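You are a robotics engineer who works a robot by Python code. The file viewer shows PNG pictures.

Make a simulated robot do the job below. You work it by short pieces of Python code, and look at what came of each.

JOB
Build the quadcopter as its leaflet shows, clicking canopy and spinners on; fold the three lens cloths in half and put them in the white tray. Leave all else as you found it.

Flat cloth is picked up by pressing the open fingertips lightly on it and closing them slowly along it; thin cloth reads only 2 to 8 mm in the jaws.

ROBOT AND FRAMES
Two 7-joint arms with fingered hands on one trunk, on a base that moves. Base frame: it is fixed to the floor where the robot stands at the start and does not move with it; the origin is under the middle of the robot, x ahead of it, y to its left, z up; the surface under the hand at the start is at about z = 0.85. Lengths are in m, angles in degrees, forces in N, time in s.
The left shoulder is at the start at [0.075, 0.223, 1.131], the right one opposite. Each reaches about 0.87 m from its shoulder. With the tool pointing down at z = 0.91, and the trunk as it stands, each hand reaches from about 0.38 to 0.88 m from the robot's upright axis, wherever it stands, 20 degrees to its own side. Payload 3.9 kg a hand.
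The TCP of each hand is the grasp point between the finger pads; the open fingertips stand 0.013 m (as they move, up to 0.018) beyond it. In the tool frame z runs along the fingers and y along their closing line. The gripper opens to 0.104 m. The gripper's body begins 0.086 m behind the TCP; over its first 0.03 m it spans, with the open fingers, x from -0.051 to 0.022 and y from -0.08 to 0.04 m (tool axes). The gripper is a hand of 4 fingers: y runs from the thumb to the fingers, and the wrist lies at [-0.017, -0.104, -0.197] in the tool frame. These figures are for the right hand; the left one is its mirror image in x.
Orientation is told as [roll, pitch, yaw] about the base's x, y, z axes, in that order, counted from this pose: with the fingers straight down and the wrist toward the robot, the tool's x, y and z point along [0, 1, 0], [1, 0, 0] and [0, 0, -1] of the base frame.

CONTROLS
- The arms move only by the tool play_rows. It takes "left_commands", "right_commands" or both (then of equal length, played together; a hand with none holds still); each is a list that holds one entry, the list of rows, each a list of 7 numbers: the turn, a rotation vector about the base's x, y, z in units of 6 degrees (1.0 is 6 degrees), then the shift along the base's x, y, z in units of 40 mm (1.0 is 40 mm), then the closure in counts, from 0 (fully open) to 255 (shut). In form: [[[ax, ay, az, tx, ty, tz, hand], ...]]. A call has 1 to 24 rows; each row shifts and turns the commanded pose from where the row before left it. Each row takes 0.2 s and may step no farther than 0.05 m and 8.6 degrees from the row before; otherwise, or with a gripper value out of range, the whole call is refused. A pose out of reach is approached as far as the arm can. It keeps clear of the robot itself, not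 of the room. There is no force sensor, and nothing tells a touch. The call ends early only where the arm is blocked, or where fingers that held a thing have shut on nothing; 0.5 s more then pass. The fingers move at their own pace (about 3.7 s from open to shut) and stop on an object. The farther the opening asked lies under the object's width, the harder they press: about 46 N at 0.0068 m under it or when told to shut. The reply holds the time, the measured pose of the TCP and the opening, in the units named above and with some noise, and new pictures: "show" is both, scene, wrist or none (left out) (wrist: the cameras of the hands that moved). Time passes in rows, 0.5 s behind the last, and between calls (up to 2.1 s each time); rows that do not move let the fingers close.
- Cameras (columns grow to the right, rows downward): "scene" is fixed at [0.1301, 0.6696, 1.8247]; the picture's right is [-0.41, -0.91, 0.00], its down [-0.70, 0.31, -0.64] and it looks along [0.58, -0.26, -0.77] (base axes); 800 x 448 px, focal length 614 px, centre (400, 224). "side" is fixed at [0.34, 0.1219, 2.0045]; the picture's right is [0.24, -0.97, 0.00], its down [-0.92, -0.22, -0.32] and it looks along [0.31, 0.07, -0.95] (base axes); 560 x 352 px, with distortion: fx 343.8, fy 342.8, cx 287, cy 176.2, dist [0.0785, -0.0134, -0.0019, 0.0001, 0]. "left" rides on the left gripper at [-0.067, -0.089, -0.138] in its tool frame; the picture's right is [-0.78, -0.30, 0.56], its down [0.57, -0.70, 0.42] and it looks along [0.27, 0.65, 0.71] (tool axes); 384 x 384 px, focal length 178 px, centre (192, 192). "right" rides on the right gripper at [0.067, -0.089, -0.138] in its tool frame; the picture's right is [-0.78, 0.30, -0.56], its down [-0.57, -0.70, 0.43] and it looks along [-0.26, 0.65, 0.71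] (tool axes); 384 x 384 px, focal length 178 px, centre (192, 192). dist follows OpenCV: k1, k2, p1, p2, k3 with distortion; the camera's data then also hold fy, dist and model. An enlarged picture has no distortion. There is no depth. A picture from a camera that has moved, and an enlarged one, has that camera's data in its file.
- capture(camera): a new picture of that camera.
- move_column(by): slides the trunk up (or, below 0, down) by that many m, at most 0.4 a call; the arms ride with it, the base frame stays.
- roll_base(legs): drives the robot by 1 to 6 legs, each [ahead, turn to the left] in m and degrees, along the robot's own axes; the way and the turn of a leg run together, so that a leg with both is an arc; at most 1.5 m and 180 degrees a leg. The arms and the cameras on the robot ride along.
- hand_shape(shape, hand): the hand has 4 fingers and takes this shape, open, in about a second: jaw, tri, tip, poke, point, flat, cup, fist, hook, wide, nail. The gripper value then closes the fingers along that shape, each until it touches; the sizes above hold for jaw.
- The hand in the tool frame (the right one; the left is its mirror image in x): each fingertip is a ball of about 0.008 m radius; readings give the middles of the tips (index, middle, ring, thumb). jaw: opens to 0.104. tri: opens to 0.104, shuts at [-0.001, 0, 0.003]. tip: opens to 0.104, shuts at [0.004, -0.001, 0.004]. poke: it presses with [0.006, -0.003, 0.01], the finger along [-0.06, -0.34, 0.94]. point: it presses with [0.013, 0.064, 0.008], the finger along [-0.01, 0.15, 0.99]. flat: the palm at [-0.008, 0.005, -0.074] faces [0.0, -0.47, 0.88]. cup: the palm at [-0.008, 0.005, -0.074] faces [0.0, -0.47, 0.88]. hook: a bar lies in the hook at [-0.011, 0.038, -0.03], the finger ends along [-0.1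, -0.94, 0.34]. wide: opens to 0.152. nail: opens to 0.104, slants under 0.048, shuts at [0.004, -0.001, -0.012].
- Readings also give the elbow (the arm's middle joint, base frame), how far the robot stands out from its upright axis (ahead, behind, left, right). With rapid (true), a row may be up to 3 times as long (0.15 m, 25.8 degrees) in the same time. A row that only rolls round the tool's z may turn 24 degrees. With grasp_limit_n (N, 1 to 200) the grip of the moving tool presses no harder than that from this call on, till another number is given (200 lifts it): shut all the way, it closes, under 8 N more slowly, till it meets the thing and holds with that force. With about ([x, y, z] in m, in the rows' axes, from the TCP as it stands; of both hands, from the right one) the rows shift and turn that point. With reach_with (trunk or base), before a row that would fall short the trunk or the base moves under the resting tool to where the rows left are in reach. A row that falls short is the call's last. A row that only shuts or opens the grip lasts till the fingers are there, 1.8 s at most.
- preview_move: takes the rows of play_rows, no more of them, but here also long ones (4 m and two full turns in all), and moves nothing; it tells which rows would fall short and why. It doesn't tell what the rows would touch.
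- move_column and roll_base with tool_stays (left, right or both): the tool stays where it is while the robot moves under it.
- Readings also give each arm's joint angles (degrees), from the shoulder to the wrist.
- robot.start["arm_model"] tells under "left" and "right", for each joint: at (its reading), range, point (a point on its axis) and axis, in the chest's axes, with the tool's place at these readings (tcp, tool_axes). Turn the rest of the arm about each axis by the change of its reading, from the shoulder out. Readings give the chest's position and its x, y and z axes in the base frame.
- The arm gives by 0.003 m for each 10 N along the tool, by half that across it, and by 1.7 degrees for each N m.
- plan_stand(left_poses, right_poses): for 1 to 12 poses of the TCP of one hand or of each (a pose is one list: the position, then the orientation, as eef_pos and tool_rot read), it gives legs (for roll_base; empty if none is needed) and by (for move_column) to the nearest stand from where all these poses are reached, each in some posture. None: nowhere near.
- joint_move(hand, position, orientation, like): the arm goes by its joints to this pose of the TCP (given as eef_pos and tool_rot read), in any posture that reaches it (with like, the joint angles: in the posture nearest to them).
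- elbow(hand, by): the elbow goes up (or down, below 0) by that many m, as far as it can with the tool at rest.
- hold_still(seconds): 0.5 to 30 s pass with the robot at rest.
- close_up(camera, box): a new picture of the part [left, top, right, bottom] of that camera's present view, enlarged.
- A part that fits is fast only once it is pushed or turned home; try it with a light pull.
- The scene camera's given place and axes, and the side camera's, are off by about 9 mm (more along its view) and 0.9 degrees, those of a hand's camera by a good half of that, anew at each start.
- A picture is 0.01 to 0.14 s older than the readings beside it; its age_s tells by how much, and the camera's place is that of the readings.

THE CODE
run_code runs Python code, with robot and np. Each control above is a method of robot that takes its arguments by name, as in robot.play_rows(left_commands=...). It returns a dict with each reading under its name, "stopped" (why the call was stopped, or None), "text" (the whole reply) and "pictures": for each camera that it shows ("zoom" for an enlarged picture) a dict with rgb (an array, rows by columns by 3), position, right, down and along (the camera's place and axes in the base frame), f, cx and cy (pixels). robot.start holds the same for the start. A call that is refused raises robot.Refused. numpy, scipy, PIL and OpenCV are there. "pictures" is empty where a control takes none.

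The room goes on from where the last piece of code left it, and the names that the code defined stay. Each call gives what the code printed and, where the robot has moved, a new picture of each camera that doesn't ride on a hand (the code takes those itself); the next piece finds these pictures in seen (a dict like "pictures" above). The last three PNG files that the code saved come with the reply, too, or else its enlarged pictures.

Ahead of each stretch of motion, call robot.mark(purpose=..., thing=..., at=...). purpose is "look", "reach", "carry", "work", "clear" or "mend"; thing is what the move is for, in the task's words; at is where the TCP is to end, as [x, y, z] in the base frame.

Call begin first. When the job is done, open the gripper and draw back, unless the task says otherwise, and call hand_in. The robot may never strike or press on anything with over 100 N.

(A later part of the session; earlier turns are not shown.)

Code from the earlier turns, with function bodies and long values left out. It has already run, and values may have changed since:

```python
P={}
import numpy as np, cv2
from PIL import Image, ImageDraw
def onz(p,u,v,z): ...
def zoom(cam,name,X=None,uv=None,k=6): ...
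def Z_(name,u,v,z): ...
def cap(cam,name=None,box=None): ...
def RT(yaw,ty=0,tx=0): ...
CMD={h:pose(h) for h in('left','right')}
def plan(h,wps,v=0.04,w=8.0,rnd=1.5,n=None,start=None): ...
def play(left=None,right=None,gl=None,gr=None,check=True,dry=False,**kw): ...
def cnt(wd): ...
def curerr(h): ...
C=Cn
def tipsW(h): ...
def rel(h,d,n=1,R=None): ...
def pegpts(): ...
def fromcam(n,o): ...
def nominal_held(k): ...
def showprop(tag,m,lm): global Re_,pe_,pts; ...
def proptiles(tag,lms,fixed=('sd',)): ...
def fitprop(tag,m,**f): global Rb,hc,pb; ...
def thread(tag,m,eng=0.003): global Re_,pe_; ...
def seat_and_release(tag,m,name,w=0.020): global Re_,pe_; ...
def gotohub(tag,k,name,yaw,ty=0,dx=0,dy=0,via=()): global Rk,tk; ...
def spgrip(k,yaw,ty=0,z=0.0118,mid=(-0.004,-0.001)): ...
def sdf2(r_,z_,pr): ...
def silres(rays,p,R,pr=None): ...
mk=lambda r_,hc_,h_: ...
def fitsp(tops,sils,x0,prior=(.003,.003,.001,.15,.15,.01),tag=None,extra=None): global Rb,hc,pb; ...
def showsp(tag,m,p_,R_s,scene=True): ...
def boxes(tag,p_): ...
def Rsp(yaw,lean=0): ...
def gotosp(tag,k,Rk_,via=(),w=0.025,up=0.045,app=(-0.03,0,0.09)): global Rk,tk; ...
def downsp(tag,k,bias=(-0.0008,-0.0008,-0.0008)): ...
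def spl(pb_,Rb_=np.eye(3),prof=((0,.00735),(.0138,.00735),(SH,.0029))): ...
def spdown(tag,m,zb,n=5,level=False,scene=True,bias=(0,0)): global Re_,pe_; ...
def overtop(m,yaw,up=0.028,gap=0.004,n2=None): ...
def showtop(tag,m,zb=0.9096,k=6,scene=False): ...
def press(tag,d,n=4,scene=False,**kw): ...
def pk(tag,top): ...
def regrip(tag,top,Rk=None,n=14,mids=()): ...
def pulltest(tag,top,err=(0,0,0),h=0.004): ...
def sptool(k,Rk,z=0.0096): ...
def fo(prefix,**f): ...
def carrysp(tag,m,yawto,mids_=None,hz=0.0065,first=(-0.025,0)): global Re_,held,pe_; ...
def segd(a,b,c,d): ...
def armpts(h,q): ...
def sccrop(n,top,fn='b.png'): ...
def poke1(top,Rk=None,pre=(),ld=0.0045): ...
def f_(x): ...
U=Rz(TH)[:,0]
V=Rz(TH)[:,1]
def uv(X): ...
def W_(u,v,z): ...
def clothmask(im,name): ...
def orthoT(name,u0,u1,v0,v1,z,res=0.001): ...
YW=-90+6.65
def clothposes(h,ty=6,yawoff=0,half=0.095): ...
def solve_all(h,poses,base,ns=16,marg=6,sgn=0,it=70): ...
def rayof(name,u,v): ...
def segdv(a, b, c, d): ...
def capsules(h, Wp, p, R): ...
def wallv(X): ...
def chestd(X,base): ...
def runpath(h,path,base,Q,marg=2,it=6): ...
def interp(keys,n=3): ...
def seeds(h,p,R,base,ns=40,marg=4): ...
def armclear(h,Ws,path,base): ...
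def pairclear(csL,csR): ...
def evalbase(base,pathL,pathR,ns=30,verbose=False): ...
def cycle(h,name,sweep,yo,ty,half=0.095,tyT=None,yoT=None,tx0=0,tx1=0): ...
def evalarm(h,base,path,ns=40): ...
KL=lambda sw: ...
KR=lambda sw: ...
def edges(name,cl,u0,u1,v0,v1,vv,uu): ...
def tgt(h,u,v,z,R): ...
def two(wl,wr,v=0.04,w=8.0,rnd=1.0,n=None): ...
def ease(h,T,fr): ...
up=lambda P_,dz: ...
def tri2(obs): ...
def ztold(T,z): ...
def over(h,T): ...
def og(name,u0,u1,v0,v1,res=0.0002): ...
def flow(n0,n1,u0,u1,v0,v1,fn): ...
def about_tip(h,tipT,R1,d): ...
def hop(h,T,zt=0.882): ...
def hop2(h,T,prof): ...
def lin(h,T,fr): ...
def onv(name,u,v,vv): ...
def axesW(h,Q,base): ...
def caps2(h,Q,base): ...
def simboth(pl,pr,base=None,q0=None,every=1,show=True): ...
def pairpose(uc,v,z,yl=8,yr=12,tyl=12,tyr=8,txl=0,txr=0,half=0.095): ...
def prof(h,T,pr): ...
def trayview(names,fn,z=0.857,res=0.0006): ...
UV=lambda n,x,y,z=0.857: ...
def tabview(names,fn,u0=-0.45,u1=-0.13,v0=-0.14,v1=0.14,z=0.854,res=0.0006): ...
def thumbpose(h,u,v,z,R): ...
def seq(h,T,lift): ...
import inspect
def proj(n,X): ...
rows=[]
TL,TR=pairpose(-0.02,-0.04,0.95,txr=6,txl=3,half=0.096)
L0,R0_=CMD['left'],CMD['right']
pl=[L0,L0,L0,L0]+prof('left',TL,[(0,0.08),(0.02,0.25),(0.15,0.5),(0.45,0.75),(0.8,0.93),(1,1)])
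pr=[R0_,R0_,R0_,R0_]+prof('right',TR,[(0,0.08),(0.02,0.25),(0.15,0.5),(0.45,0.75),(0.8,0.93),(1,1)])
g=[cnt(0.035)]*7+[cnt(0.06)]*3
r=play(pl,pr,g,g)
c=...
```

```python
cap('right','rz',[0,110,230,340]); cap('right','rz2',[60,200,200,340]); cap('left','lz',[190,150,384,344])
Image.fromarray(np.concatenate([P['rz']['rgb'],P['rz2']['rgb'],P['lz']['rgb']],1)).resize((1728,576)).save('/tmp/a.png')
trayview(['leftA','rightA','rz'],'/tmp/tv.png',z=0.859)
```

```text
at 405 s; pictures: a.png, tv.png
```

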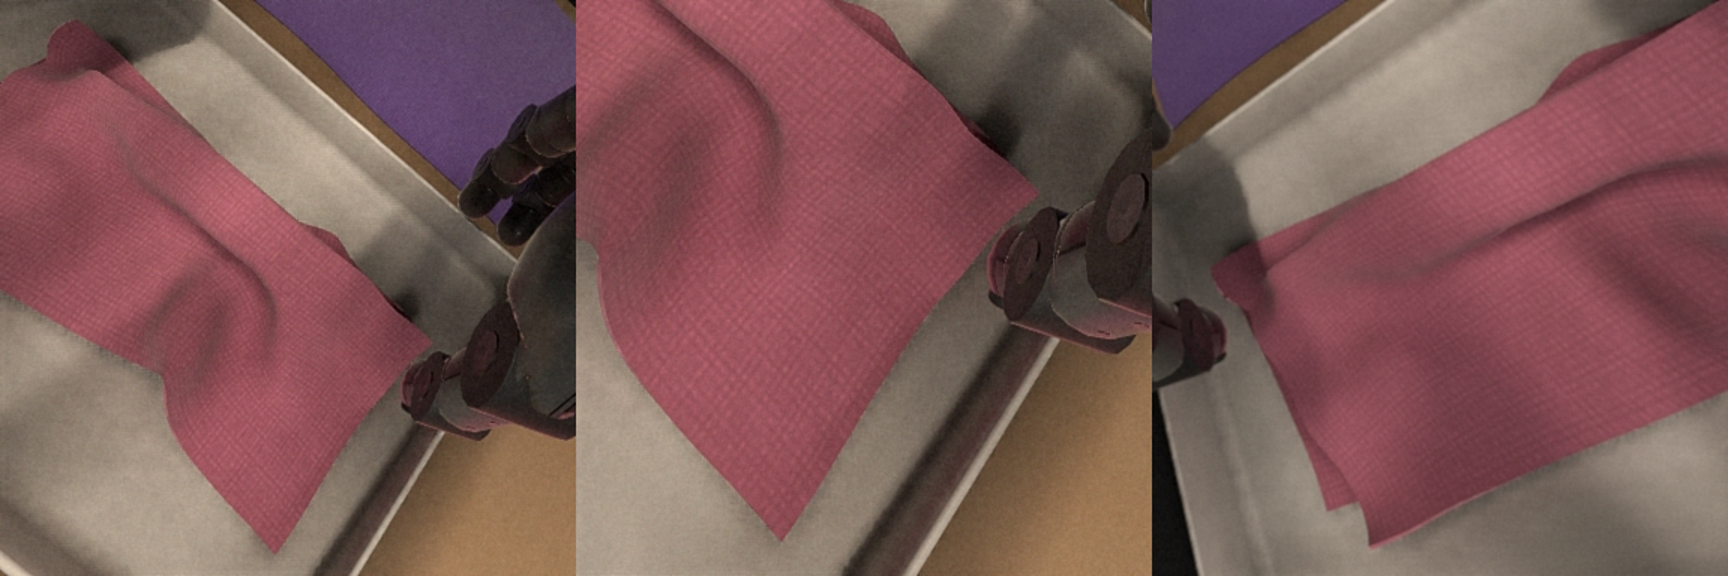

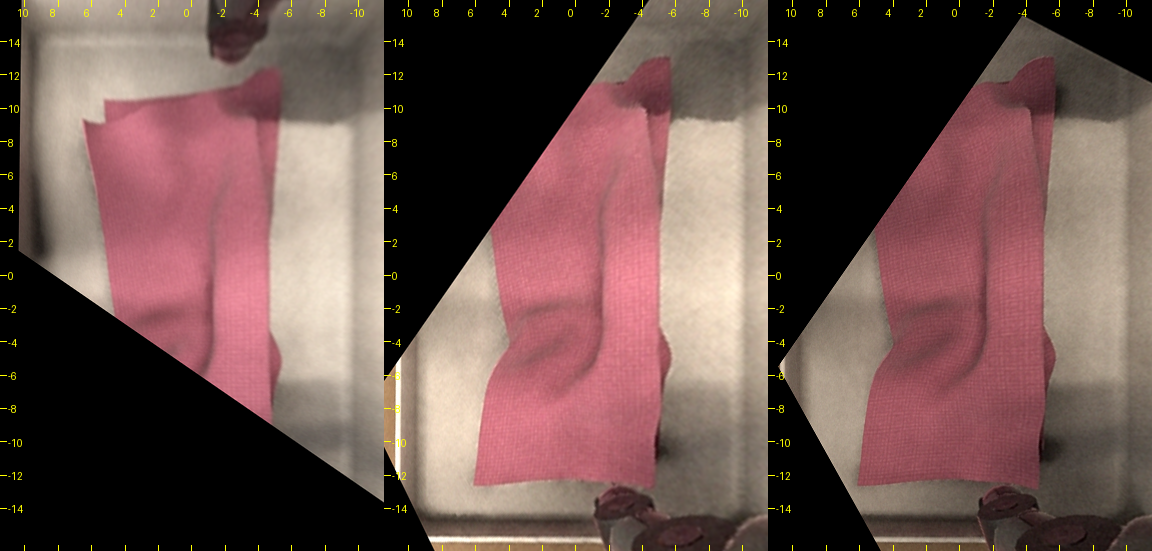

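```python
def up(a,box,s): return np.array(Image.fromarray(a[box[1]:box[3],box[0]:box[2]]).resize(((box[2]-box[0])*s,(box[3]-box[1])*s),Image.BICUBIC))
Image.fromarray(np.concatenate([up(P['r250']['rgb'],[0,60,230,290],3),up(P['l250']['rgb'],[154,60,384,290],3)],1)).save('/tmp/a.png')
tabview(['d248','l248','r248'],'/tmp/b.png',v0=-0.14,v1=0.18)
tabview(['d249','l249','r249'],'/tmp/c.png',v0=-0.14,v1=0.18)
```

```text
at 405 s; pictures: a.png, b.png, c.png
```

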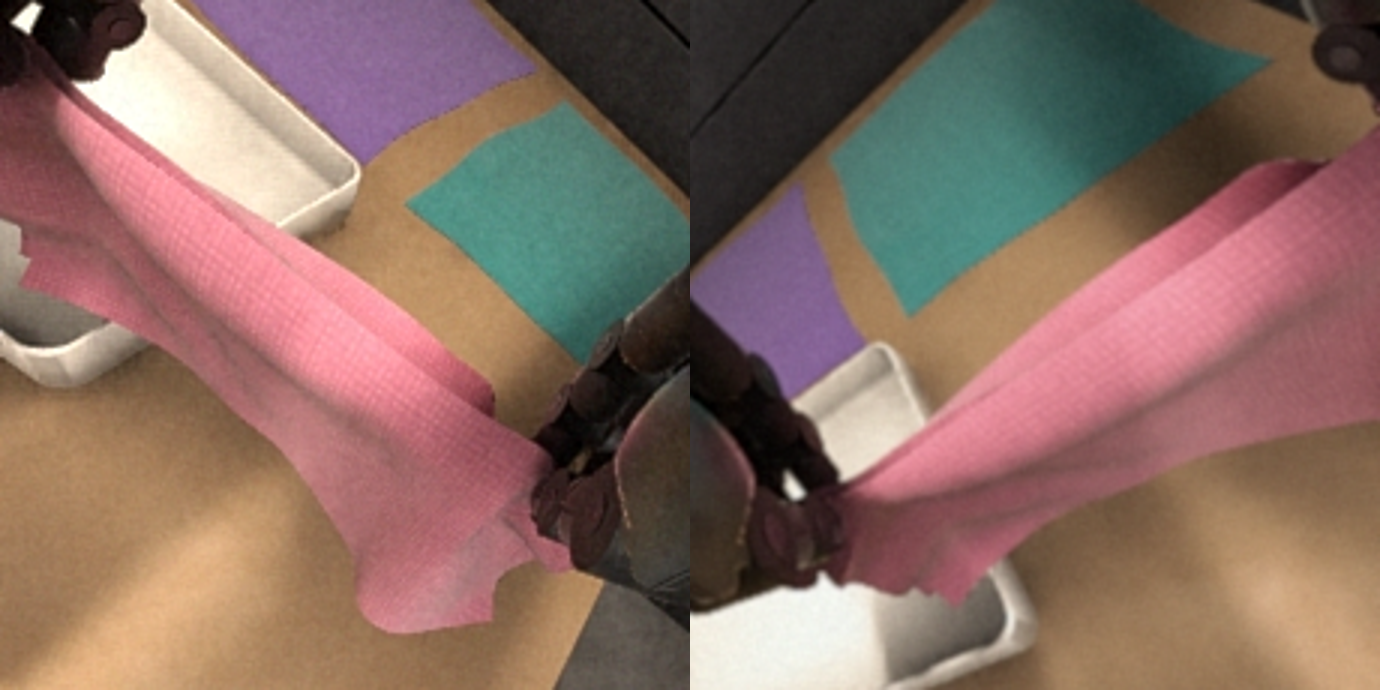

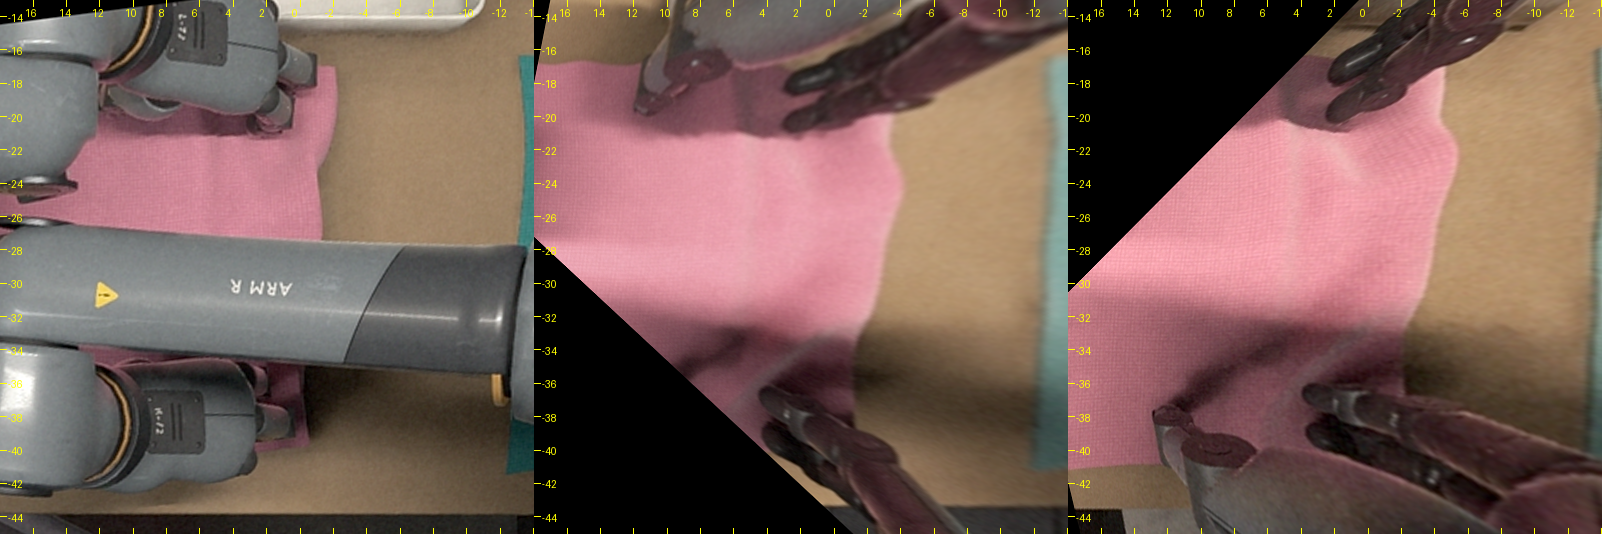

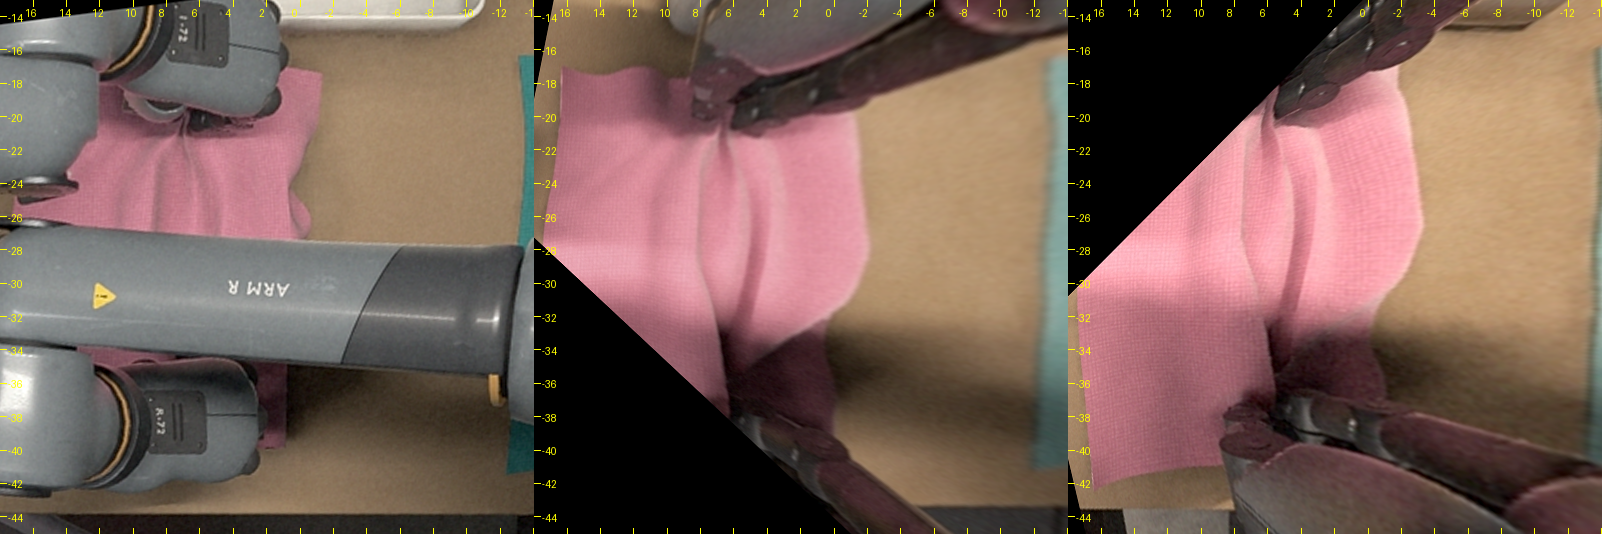

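```python
acc=[]
for i in range(4):
    cap('right','rz%d_'%i,[0,110,230,340]); acc.append(P['rz%d_'%i]['rgb'].astype(float))
P['rzm']=dict(P['rz0_']); P['rzm']['rgb']=np.mean(acc,0).astype('uint8')
im,us,vs=orthoT('rzm',-0.15,0.14,-0.08,0.09,0.859,0.0004)
m_=clothmask(im,'pink').astype(float) if True else None
Lm=im[...,0].astype(float)
from scipy import ndimage as ndi
m2=ndi.binary_erosion(ndi.binary_closing(m_>0,iterations=3),iterations=3).astype(float)
sm=ndi.gaussian_filter(Lm*m2,4)/np.maximum(ndi.gaussian_filter(m2,4),1e-3)
lo,hi=np.percentile(sm[m2>0],[2,99]); o=np.clip((sm-lo)/(hi-lo),0,1)*255*m2
o=Image.fromarray(np.concatenate([im,np.repeat(o[...,None],3,2).astype('uint8')],1)); d=ImageDraw.Draw(o)
for v in np.arange(-0.06,0.081,0.02):
    for off in (0,len(vs)): x=(0.09-v)/0.0004+off; d.line([x,0,x,6],fill=(255,255,0)); d.text((x-8,7),'%d'%round(v*100),fill=(255,255,0))
for u in np.arange(-0.14,0.141,0.02):
    y=(0.14-u)/0.0004; d.text((len(vs)+2,y-5),'%d'%round(u*100),fill=(255,255,0))
o.save('/tmp/a.png')
```

```text
at 405 s; pictures: a.png
```

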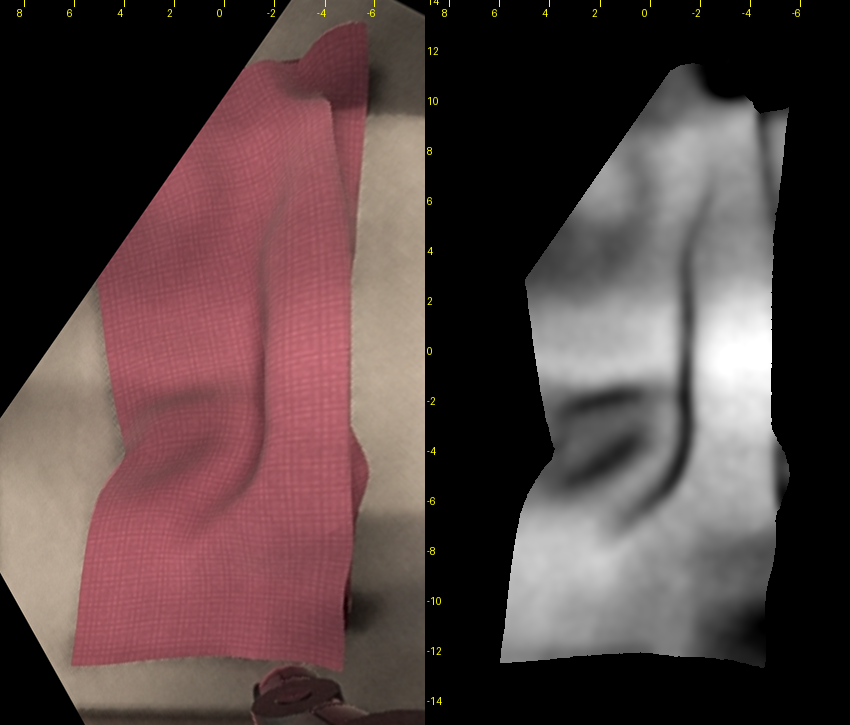

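```python
zoom('side','dT',X=W_(-0.288,-0.254,0.852),k=3); zoom('scene','sT',X=W_(-0.288,-0.254,0.852),k=3)
uu=[-0.40,-0.38,-0.34,-0.29,-0.24,-0.19,-0.175]; vv=[-0.16,-0.21,-0.25,-0.30,-0.35]
for n in ('dT','sT','l250'): edges(n,'teal',-0.45,-0.13,-0.41,-0.10,vv,uu)
tabview(['dT','sT','l250'],'/tmp/a.png',v0=-0.42,v1=-0.10,z=0.852)
print([k for k in P if not k[1:].isdigit()][:80])
```

```text
dT  u=-0.40:v -0.372..-0.126 u=-0.38:v -0.373..-0.128 u=-0.34:v -0.377..-0.129 u=-0.29:v -0.354..-0.131 u=-0.24:v -0.311..-0.135 u=-0.19:v -0.284..-0.135 u=-0.17:v -0.264..-0.133
 v=-0.16:u -0.408..-0.164 v=-0.21:u -0.408..-0.161 v=-0.25:u -0.410..-0.164 v=-0.30:u -0.410..-0.204 v=-0.35:u -0.415..-0.287
sT  u=-0.29:v -0.318..-0.312 u=-0.24:v -0.382..-0.263 u=-0.19:v -0.379..-0.261 u=-0.17:v -0.379..-0.251
 v=-0.25:u -0.173..-0.158 v=-0.30:u -0.273..-0.163 v=-0.35:u -0.266..-0.169
l250  u=-0.40:v -0.362..-0.127 u=-0.38:v -0.368..-0.128 u=-0.34:v -0.369..-0.130 u=-0.29:v -0.375..-0.133 u=-0.24:v -0.372..-0.137 u=-0.19:v -0.370..-0.137 u=-0.17:v -0.370..-0.136
 v=-0.16:u -0.406..-0.166 v=-0.21:u -0.406..-0.163 v=-0.25:u -0.408..-0.162 v=-0.30:u -0.406..-0.167 v=-0.35:u -0.413..-0.174
['L0f', 'L0p', 'R0p', 'sdF', 'scF', 'LF', 'sdP', 'scP', 'scP2', 'sdQ', 'scQ', 'LQ', 'RQ', 'scM', 'sdM', 'sdAll', 'scAll', 'lf', 'L1a', 'L1b', 'L1c', 'scM2', 'sdM2', 'sdCl', 'scCl', 'L2a', 'sc2', 'sd2', 'L2b', 'L2c', 'sc3', 'sd3', 'sc5', 'sd5', 'L5b', 'L5w', 'L5c', 'L5m_mNL', 'L5m_mFL', 'L5m_mNR', 'L5m_bFL', 'L5m_camNR', 'L5m_canFR', 'L6c', 'L6b', 'sd6', 'L7c', 'sc10', 'sd11', 'L11c', 'L12c', 'sd12', 'L13c', 'L14c', 'sd14', 'L14d', 'L15c', 'L16c', 'sd17_mNL', 'sd17_mFL', 'sd17_mNR', 'sd17_mFR', 'sd17_sNL', 'sd17_bFR', 'sc18', 'sc19', 'sd19', 'L19m_mNL2', 'L19m_mFL2', 'L19m_mFR2', 'L19m_pNR2', 'L19m_bNL2',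 'L19m_bNR2', 'L19m_bFL2', 'L19m_bFR2', 'L19m_sFL2', 'L19c', 'L19w', 'L19n_mNR2', 'L19n_sp2']
at 405 s; pictures: a.png
```

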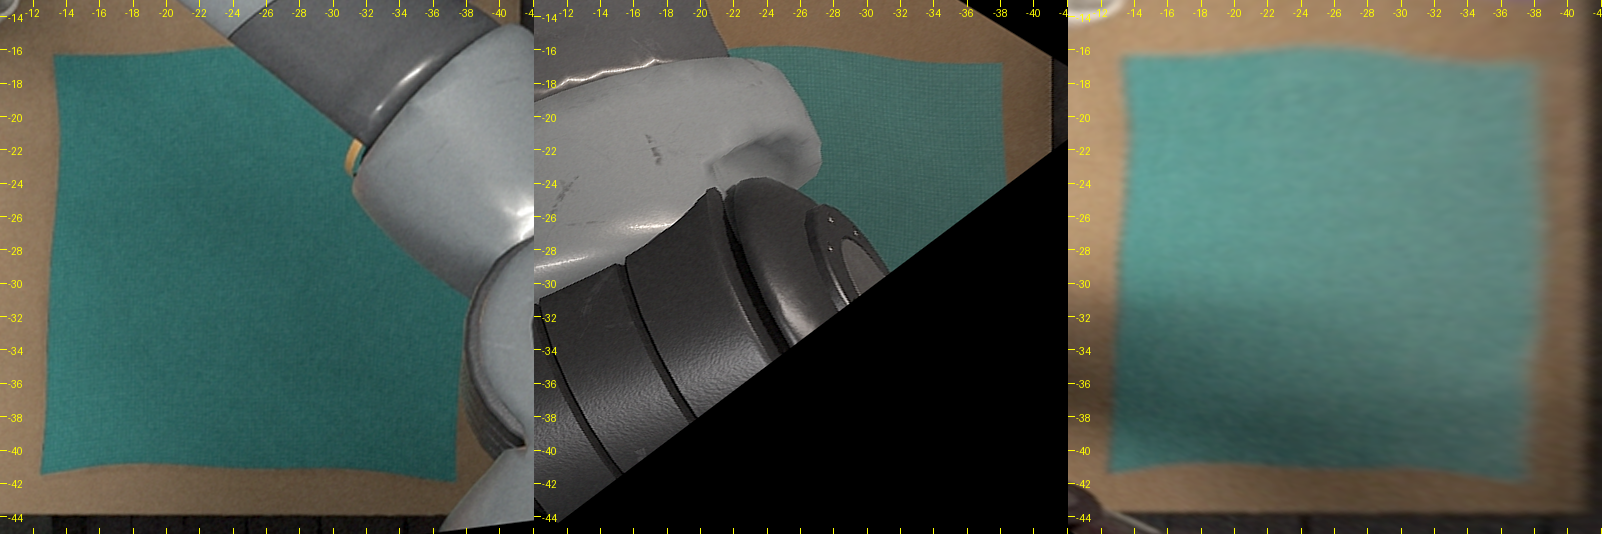

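```python
for yr in (2,6,10):
    GL=ztold(tgt('left',-0.190,-0.2575,0.86,RT(YW,1.0,-1.0)),0.8612); GRt=ztold(tgt('right',-0.380,-0.2505,0.86,RT(YW+yr,-1.5,-0.8)),0.8602)
    pl,pr=two([rel(GL,[0,0,0.07]) if False else (GL[0]+[0,0,0.06]+0.04*V+0.04*U,GL[1]),(GL[0]+[0,0,0.02],GL[1]),GL],[(GRt[0]+[0,0,0.06]+0.04*V+0.04*U,GRt[1]),(GRt[0]+[0,0,0.02],GRt[1]),GRt],v=0.04)
    print(yr,len(pl)); simboth(pl,pr,every=4)
```

```text
2 11
0 L [ 0.065 -0.047  0.948] [ 63  39 -68  65  79 -42 -23] True w 0.068 | R [  94   18 -103   71 -107   76  -47] True w 0.165 | pair 0.029
4 L [-0.055 -0.141  0.933] [ 62  32 -71  75  70 -41  -7] True w 0.181 | R [  95   36 -111   97 -110   78  -36] True w 0.091 | pair 0.026
8 L [-0.168 -0.234  0.901] [ 62  17 -75  69  64 -38   2] True w 0.139 | R [  93   50 -122  111 -118   76  -29] True w 0.039 | pair 0.027
10 L [-0.188 -0.254  0.861] [ 61   9 -77  59  63 -34   1] True w 0.119 | R [  88   49 -125  108 -124   73  -27] True w 0.034 | pair 0.026
min pair 0.026 wallL 0.068 wallR 0.032 ok True True
6 11
0 L [ 0.065 -0.047  0.948] [ 63  39 -68  65  79 -42 -23] True w 0.068 | R [  94   18 -103   71 -107   76  -47] True w 0.165 | pair 0.029
4 L [-0.055 -0.141  0.933] [ 62  32 -71  75  70 -41  -7] True w 0.181 | R [  95   36 -111   98 -111   77  -37] True w 0.090 | pair 0.030
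8 L [-0.168 -0.234  0.901] [ 62  17 -75  69  64 -38   2] True w 0.139 | R [  94   50 -123  112 -121   75  -31] True w 0.038 | pair 0.034
10 L [-0.188 -0.254  0.861] [ 61   9 -77  59  63 -34   1] True w 0.119 | R [  89   50 -126  110 -126   72  -28] True w 0.033 | pair 0.033
min pair 0.028 wallL 0.068 wallR 0.032 ok True True
10 11
0 L [ 0.065 -0.047  0.948] [ 63  39 -68  65  79 -42 -23] True w 0.068 | R [  94   18 -103   72 -107   76  -47] True w 0.165 | pair 0.030
4 L [-0.055 -0.141  0.933] [ 62  32 -71  75  70 -41  -7] True w 0.181 | R [  95   36 -112   98 -112   77  -38] True w 0.089 | pair 0.034
8 L [-0.168 -0.234  0.901] [ 62  17 -75  69  64 -38   2] True w 0.139 | R [  94   51 -124  114 -123   73  -32] True w 0.038 | pair 0.041
10 L [-0.188 -0.254  0.861] [ 61   9 -77  59  63 -34   1] True w 0.119 | R [  89   50 -127  111 -129   70  -30] True w 0.033 | pair 0.040
min pair 0.030 wallL 0.068 wallR 0.031 ok True True
at 405 s; pictures: none, as the robot has not moved
```

```python
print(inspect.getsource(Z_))
st=P['r250']['st']; print(uv(np.array(st['right_eef_pos'])),uv(np.array(st['left_eef_pos'])),st['right_eef_pos'])
for nm,px in (('tip2',(190,250)),('topcorner',(164,267)),('flare',(125,268)),('farA',(8,156)),('farB',(7,137)),('bulge',(164,192))):
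    print(nm,[ (z,uv(Z_('r250',px,z))[0].round(3).tolist()) for z in (1.01,0.99,0.96,0.93,0.91,0.895)])
Image.fromarray(up(P['r250']['rgb'],[130,190,230,290],9)).save('/tmp/a.png')
Image.fromarray(P['d250']['rgb']).save('/tmp/b.png')
```

```text
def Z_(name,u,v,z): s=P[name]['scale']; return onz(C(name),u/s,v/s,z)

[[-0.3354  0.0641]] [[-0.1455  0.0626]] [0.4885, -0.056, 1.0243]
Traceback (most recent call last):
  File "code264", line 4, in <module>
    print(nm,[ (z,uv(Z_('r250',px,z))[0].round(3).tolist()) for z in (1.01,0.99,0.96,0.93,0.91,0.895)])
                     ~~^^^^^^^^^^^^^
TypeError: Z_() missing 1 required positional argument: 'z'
at 405 s; pictures: none, as the robot has not moved
```

```python
for nm,px in (('tip2',(190,250)),('topcorner',(164,267)),('flare',(125,268)),('farA',(8,156)),('farB',(7,137)),('bulge',(164,192))):
    print(nm,[ (z,uv(onz(C('r250'),px[0],px[1],z))[0].round(3).tolist()) for z in (1.01,0.99,0.96,0.93,0.91,0.895)])
Image.fromarray(up(P['r250']['rgb'],[130,190,230,290],9)).save('/tmp/a.png')
Image.fromarray(P['d250']['rgb']).save('/tmp/b.png')
```

```text
tip2 [(1.01, [-0.352, 0.072]), (0.99, [-0.359, 0.063]), (0.96, [-0.371, 0.051]), (0.93, [-0.382, 0.038]), (0.91, [-0.39, 0.03]), (0.895, [-0.395, 0.023])]
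topcorner [(1.01, [-0.338, 0.099]), (0.99, [-0.343, 0.094]), (0.96, [-0.352, 0.087]), (0.93, [-0.361, 0.079]), (0.91, [-0.367, 0.074]), (0.895, [-0.371, 0.07])]
flare [(1.01, [-0.31, 0.118]), (0.99, [-0.313, 0.115]), (0.96, [-0.316, 0.111]), (0.93, [-0.32, 0.107]), (0.91, [-0.323, 0.104]), (0.895, [-0.324, 0.102])]
farA [(1.01, [-0.189, 0.103]), (0.99, [-0.177, 0.099]), (0.96, [-0.158, 0.092]), (0.93, [-0.139, 0.085]), (0.91, [-0.126, 0.08]), (0.895, [-0.117, 0.077])]
farB [(1.01, [-0.176, 0.093]), (0.99, [-0.162, 0.087]), (0.96, [-0.14, 0.078]), (0.93, [-0.119, 0.069]), (0.91, [-0.105, 0.063]), (0.895, [-0.094, 0.059])]
bulge [(1.01, [-0.296, 0.04]), (0.99, [-0.296, 0.027]), (0.96, [-0.297, 0.009]), (0.93, [-0.298, -0.01]), (0.91, [-0.299, -0.023]), (0.895, [-0.299, -0.032])]
at 405 s; pictures: a.png, b.png
```

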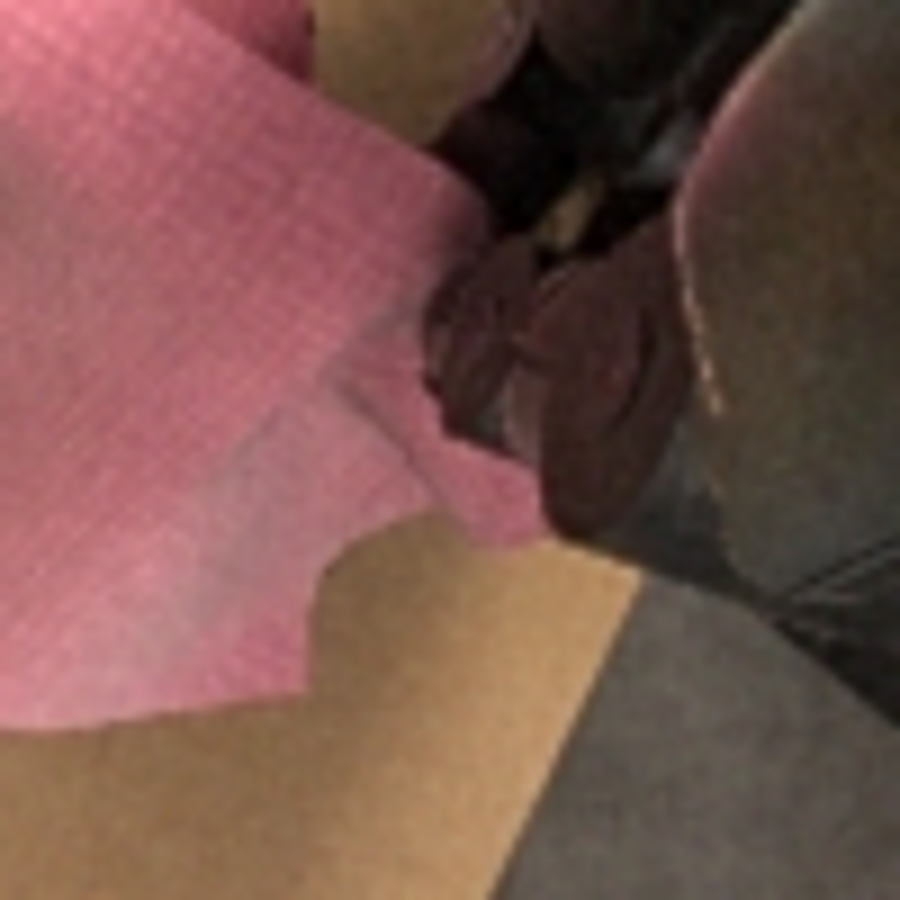

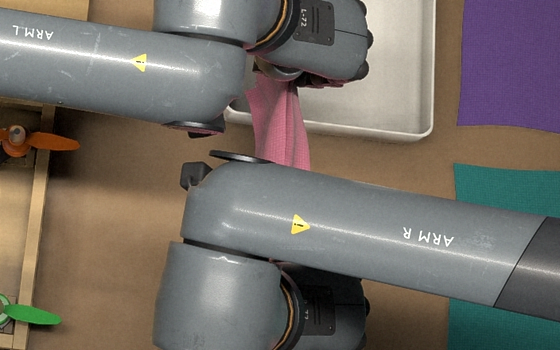

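```python
def avgzoom(cam,name,X,k,n=6):
    acc=[]
    for i in range(n): zoom(cam,name,X=X,k=k); acc.append(P[name]['rgb'].astype(float))
    P[name]['rgb']=np.clip(np.mean(acc,0).round(),0,255).astype('uint8'); return P[name]
avgzoom('side','dN',W_(-0.07,0.02,0.858),6)
avgzoom('right','rN',W_(-0.08,0.015,0.858),2.6)
Image.fromarray(P['dN']['rgb']).resize((1120,704)).save('/tmp/a.png')
ims=[orthoT(n,-0.15,0.0,-0.06,0.08,0.858,0.00025)[0] for n in ('dN','rN')]
Image.fromarray(np.concatenate(ims,1)).save('/tmp/b.png')
print(C('dN')['position'],uv(np.array(C('dN')['position'])),C('rN')['position'],uv(np.array(C('rN')['position'])))
```

```text
[0.3451 0.1229 2.0002] [[-0.4571  0.2585]] [ 0.7364 -0.0534  1.0998] [[-0.0889  0.038 ]]
at 405 s; pictures: a.png, b.png
```

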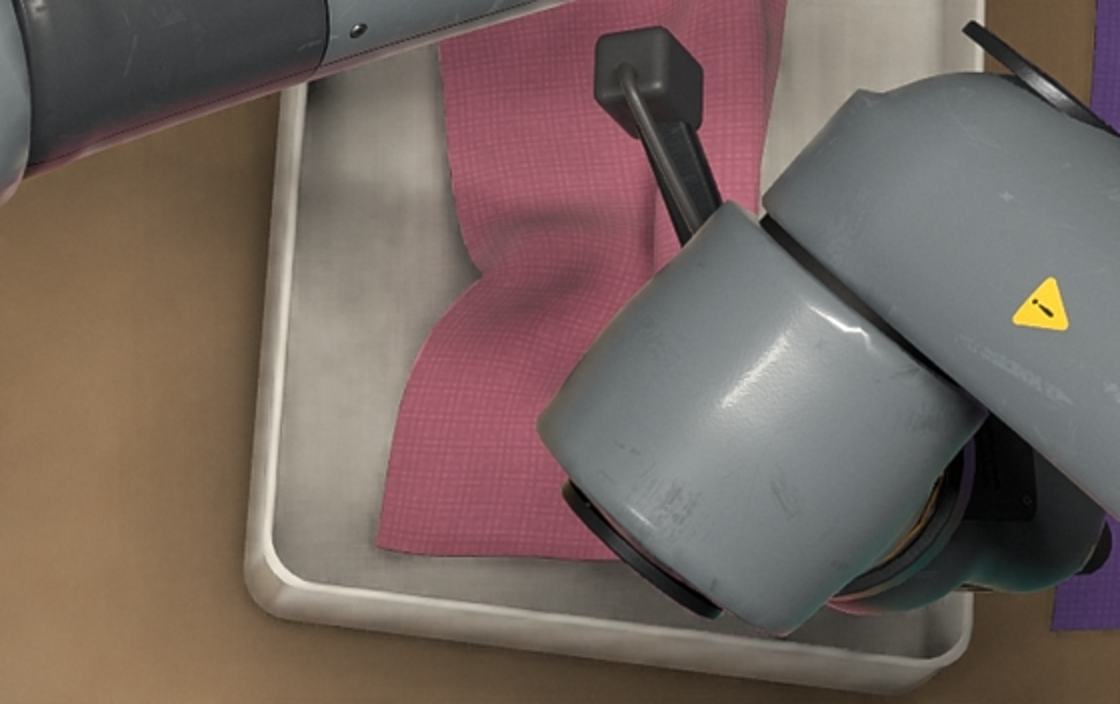

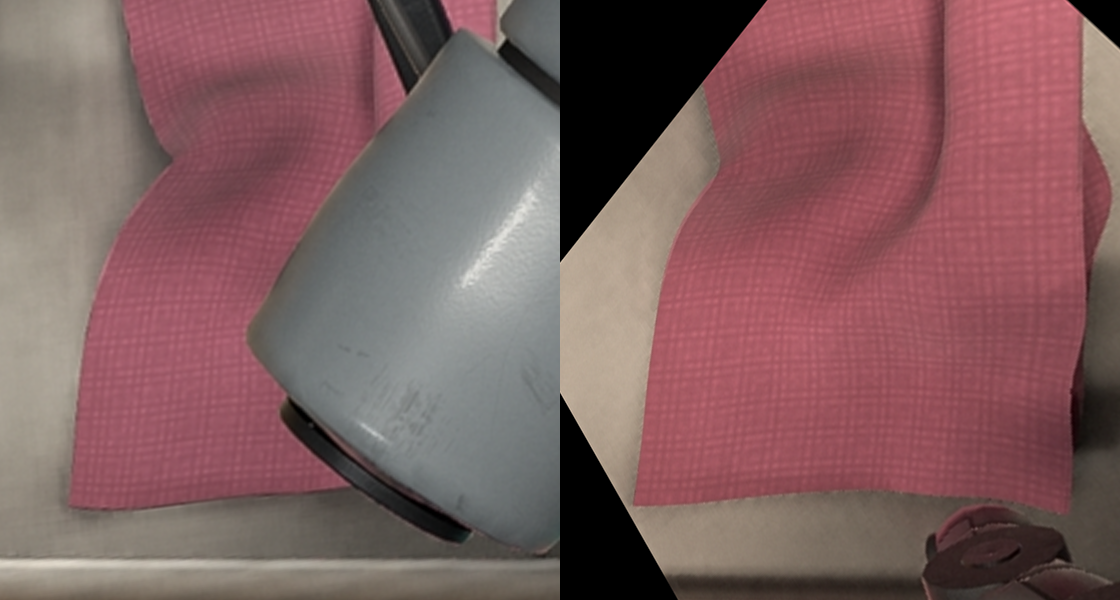

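```python
def sweep(n1,n2,u0,u1,v0,v1,zs,res=0.00025,dvs=(0,),win=14,ch=0):
    best=None
    def hp(im):
        g=im.astype(float).sum(2); return ndi.gaussian_filter(g,1.0)-ndi.gaussian_filter(g,5)
    S=[]
    for z in zs:
        a=hp(orthoT(n1,u0,u1,v0,v1,z,res)[0]); a=np.clip(a,-25,25); row=[]
        for dv in dvs:
            b_=np.clip(hp(orthoT(n2,u0,u1,v0+dv,v1+dv,z,res)[0]),-25,25); b_=b_[:a.shape[0],:a.shape[1]]; a_=a[:b_.shape[0],:b_.shape[1]]
            f=lambda x:ndi.gaussian_filter(x,win)
            n_=f(a_*b_)/np.sqrt(f(a_*a_)*f(b_*b_)+1e-6); row.append(n_[:598:2,:558:2])
        S.append(row)
    return np.array(S)
zs=np.arange(0.848,0.890,0.0007); dvs=np.arange(-0.003,0.0031,0.0005)
S=sweep('rN','dN',-0.15,0.0,-0.06,0.08,zs,dvs=dvs)
reg=S[:,:,180:240,55:110].max(0).mean((1,2)); print(dict(zip(dvs.round(4),reg.round(2))))
k=int(np.argmax(reg)); Sk=S[:,max(0,k-1):k+2].max(1); hz=zs[Sk.argmax(0)]; cf=Sk.max(0)
import matplotlib
```

```text
{np.float64(-0.003): np.float64(0.55), np.float64(-0.0025): np.float64(0.52), np.float64(-0.002): np.float64(0.5), np.float64(-0.0015): np.float64(0.5), np.float64(-0.001): np.float64(0.6), np.float64(-0.0005): np.float64(0.56), np.float64(0.0): np.float64(0.57), np.float64(0.0005): np.float64(0.51), np.float64(0.001): np.float64(0.68), np.float64(0.0015): np.float64(0.82), np.float64(0.002): np.float64(0.63), np.float64(0.0025): np.float64(0.66), np.float64(0.003): np.float64(0.51)}
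Traceback (most recent call last):
  File "code267", line 18, in <module>
    import matplotlib
ModuleNotFoundError: No module named 'matplotlib'
at 405 s; pictures: none, as the robot has not moved
```

```python
dvs=np.array([0.0012,0.0015,0.0018,0.0021]); S=sweep('rN','dN',-0.15,0.0,-0.06,0.08,zs,dvs=dvs,win=18)
Sk=S.max(1); hz=zs[Sk.argmax(0)]; cf=Sk.max(0)
col=cv2.applyColorMap(np.clip((hz-0.850)/0.03*255,0,255).astype('uint8'),cv2.COLORMAP_TURBO)[...,::-1]*(cf>0.45)[...,None]
Image.fromarray(col.astype('uint8')).resize((560,600),0).save('/tmp/a.png')
print('      '+' '.join('%5.0f'%(v*1000) for v in np.arange(0.055,-0.02,-0.01)))
for u in np.arange(-0.005,-0.13,-0.01):
    print('%5.0f '%(u*1000)+' '.join(('%5.1f'%((hz[int(-u/0.0005),int((0.08-v)/0.0005)]-0.85)*1000) if cf[int(-u/0.0005),int((0.08-v)/0.0005)]>0.5 else '    .') for v in np.arange(0.055,-0.02,-0.01)))
```

```text
55    45    35    25    15     5    -5   -15
   -5     .     .     .     .   5.0  14.8     .     .
  -15     .     .     .   9.9  16.9     .     .  -2.0
  -25     .     .     .     .     .     .   2.9   0.1
  -35     .     .     .     .     .     .   4.3     .
  -45     .     .     .     .     .   3.6   3.6     .
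  -55     .     .     .   2.2   1.5   2.2     .     .
  -65     .     .   1.5   0.8   1.5     .     .     .
  -75     .   2.2   1.5   2.2     .     .     .     .
  -85   2.9   2.2   1.5   2.9     .     .     .     .
  -95   3.6   2.9   2.9   3.6   4.3     .     .     .
 -105   4.3   3.6   3.6   3.6   4.3     .     .     .
 -115   5.0   4.3   4.3   4.3   5.0     .     .     .
 -125     .   3.6   3.6   3.6     .     .     .     .
at 405 s; pictures: a.png
```

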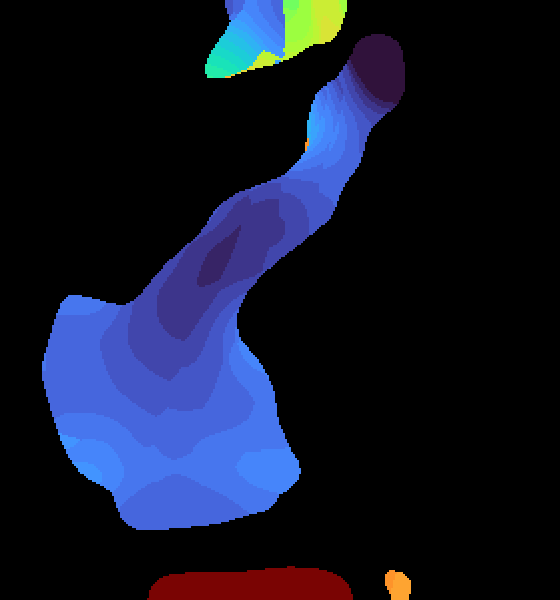

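```python
FNG=np.array([0.0,0.049,0.004])
def fingerpose(h,u,v,z,R):
    p,Rt=tgt(h,u,v,0.86,R); p[2]=z; return p-Rt@FNG,Rt
Rr=RT(YW+8,2,11)
A_=fingerpose('right',-0.100,-0.030,0.8640,Rr); B_=fingerpose('right',-0.100,-0.056,0.8630,Rr)
pr=prof('right',A_,[(0.2,0.12),(0.55,0.35),(0.85,0.6),(1,0.8),(1,0.93),(1,1)])+[A_]
pr+=plan('right',[B_],v=0.007,start=A_)
print(len(pr)); simboth([CMD['left']]*len(pr),pr,every=3)
print(play(None,pr,None,cnt(0.08),dry=True))
print(curerr('right'))
```

```text
13
0 L [ 0.079 -0.036  0.95 ] [ 63  39 -67  63  80 -42 -26] True w 0.055 | R [  92   13 -102   64 -106   76  -50] True w 0.186 | pair 0.021
3 L [ 0.079 -0.036  0.95 ] [ 63  39 -67  63  80 -42 -26] True w 0.055 | R [  85    0 -100   43 -102   77  -57] True w 0.212 | pair 0.029
6 L [ 0.079 -0.036  0.95 ] [ 63  39 -67  63  80 -42 -26] True w 0.055 | R [  84   -2 -101   40 -103   76  -58] True w 0.212 | pair 0.035
9 L [ 0.079 -0.036  0.95 ] [ 63  39 -67  63  80 -42 -26] True w 0.055 | R [  84    0 -101   42 -103   75  -58] True w 0.212 | pair 0.032
12 L [ 0.079 -0.036  0.95 ] [ 63  39 -67  63  80 -42 -26] True w 0.055 | R [  84    2 -101   44 -103   74  -58] True w 0.211 | pair 0.026
min pair 0.014 wallL 0.055 wallR 0.186 ok True True
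(13, 'every row is in reach\nright fingertips at the last pose, as now bent (base frame): [[0.742, -0.129, 0.864], [0.722, -0.135, 0.863], [0.693, -0.109, 0.928], [0.713, -0.06, 0.879]]')
[ 0.0016 -0.004   0.0003 -0.0029 -0.0013 -0.0054]
at 405 s; pictures: scene, side
```

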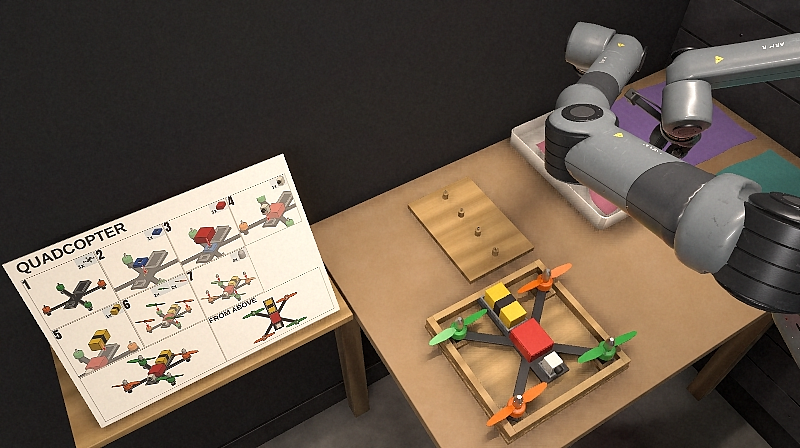

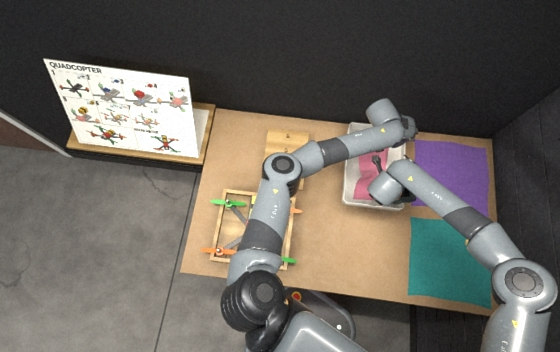

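```python
Rr=RT(YW+10,4.5,11)
A_=fingerpose('right',-0.100,-0.030,0.8630,Rr); B_=fingerpose('right',-0.100,-0.056,0.8620,Rr)
pr=prof('right',A_,[(0.15,0.12),(0.45,0.35),(0.8,0.6),(1,0.8),(1,0.93),(1,1)])
simboth([CMD['left']]*len(pr),pr,show=False)
robot.mark(purpose='mend',thing='pink lens cloth',at=[float(x) for x in B_[0]])
r=play(None,pr,None,cnt(0.08)); print(r['stopped'], tipsW('right').round(4), uv(tipsW('right')).round(3))
cap('right','rB'); cap('left','lB')
Image.fromarray(np.concatenate([P['lB']['rgb'],P['rB']['rgb']],1)).resize((1536,768)).save('/tmp/hands.png')
```

```text
min pair 0.020 wallL 0.055 wallR 0.183 ok True True
right pos [0.7193, -0.0726, 0.8768] rot [4.5, 11.0, -73.1] w 0.0767 elb [0.4601, -0.2321, 1.256] q [84.3, 0.1, -101.4, 45.2, -104.8, 73.4, -55.0]
   lag mm [1.7 0.4 0.4] deg [-0.17 -0.08 -0.06] tips [0.011, 0.0468, 0.004] [0.0003, -0.0497, 0.0028]
None [[ 0.7447 -0.1173  0.8649]
 [ 0.7238 -0.1241  0.8643]
 [ 0.6893 -0.0905  0.9288]
 [ 0.7073 -0.0296  0.8833]] [[-0.088 -0.026]
 [-0.11  -0.031]
 [-0.14   0.007]
 [-0.115  0.065]]
at 407 s; pictures: scene, side, hands.png
```

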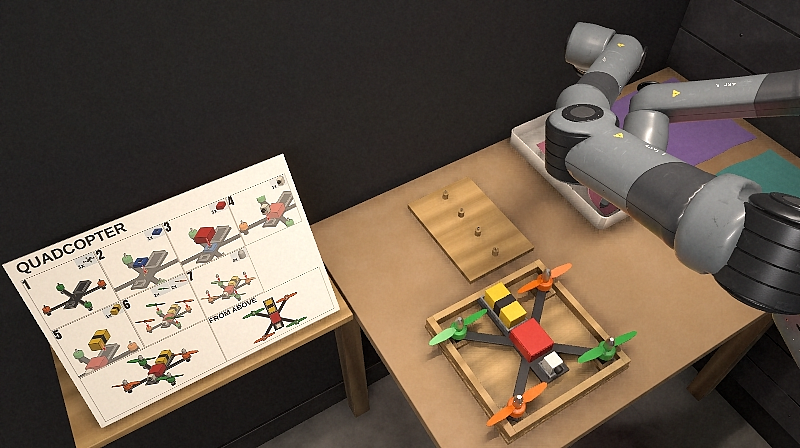

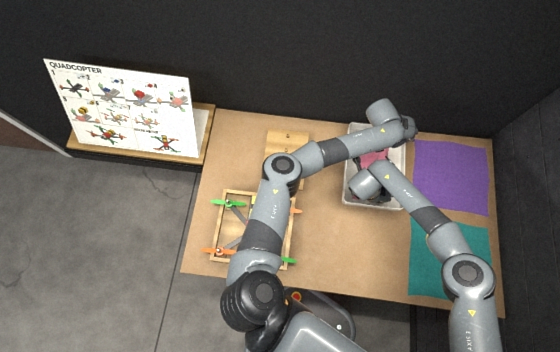

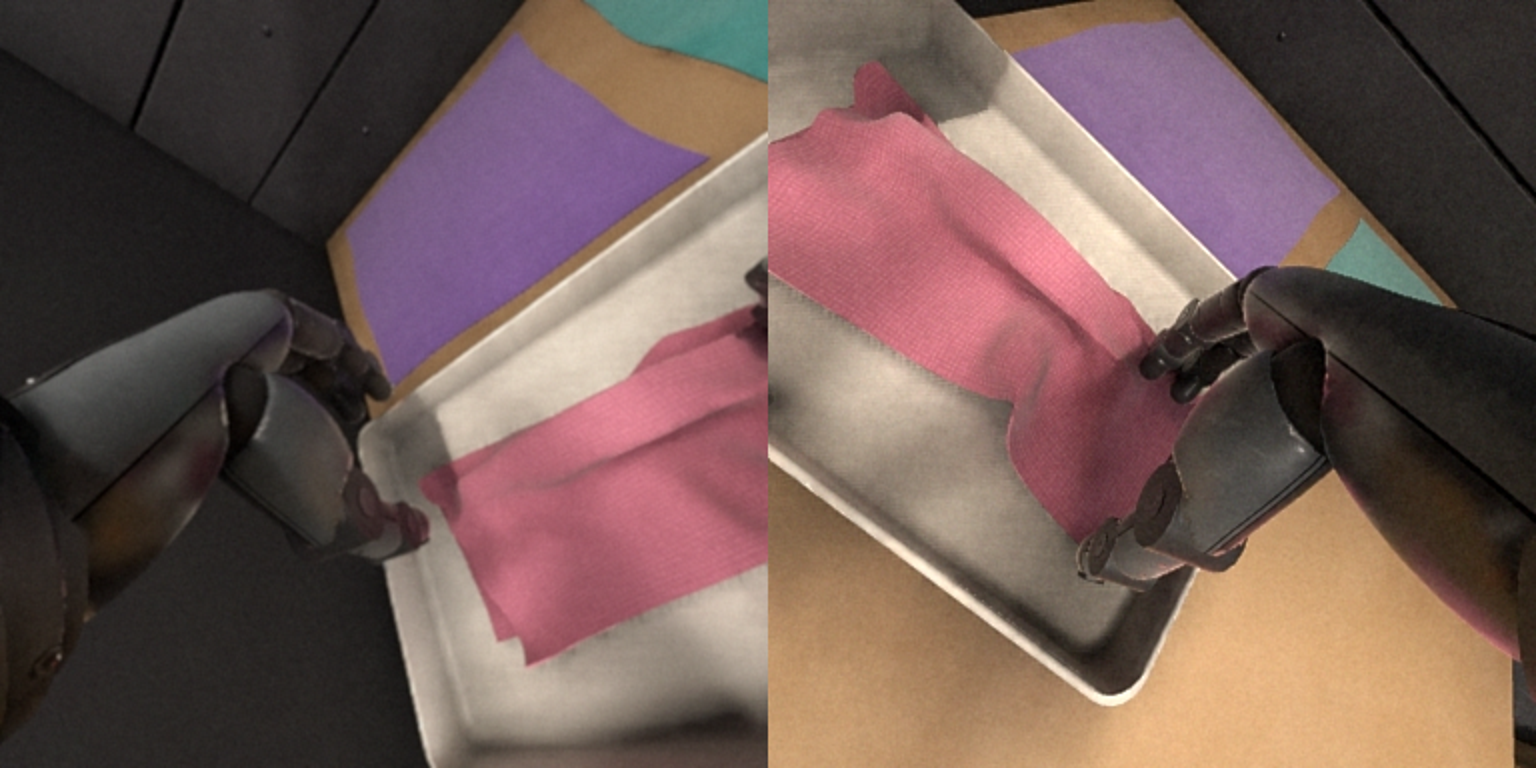

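```python
A2=fingerpose('right',-0.100,-0.032,0.8610,Rr); B_=fingerpose('right',-0.100,-0.057,0.8605,Rr)
pr=[A2]+plan('right',[B_],v=0.007,start=A2)
r=play(None,pr,None,cnt(0.08)); print(r['stopped'], tipsW('right').round(4), uv(tipsW('right')).round(3))
cap('right','rB'); cap('left','lB'); cap('right','rBz',[0,130,230,360])
Image.fromarray(np.concatenate([P['lB']['rgb'],P['rB']['rgb']],1)).resize((1536,768)).save('/tmp/hands.png')
trayview(['lB','rB','rBz'],'/tmp/tv.png')
```

```text
right pos [0.722, -0.0974, 0.8766] rot [4.5, 10.5, -73.2] w 0.078 elb [0.4601, -0.249, 1.259] q [84.2, 3.5, -102.1, 47.5, -105.1, 72.5, -55.5]
   lag mm [1.4 2.  2.7] deg [-0.7  -0.19 -0.14] tips [0.011, 0.0473, 0.0041] [0.0003, -0.0497, 0.0028]
None [[ 0.7473 -0.1428  0.8649]
 [ 0.7265 -0.1484  0.8633]
 [ 0.6917 -0.1148  0.9287]
 [ 0.7099 -0.0544  0.8827]] [[-0.088 -0.052]
 [-0.11  -0.055]
 [-0.14  -0.018]
 [-0.115  0.04 ]]
at 409 s; pictures: scene, side, hands.png, tv.png
```

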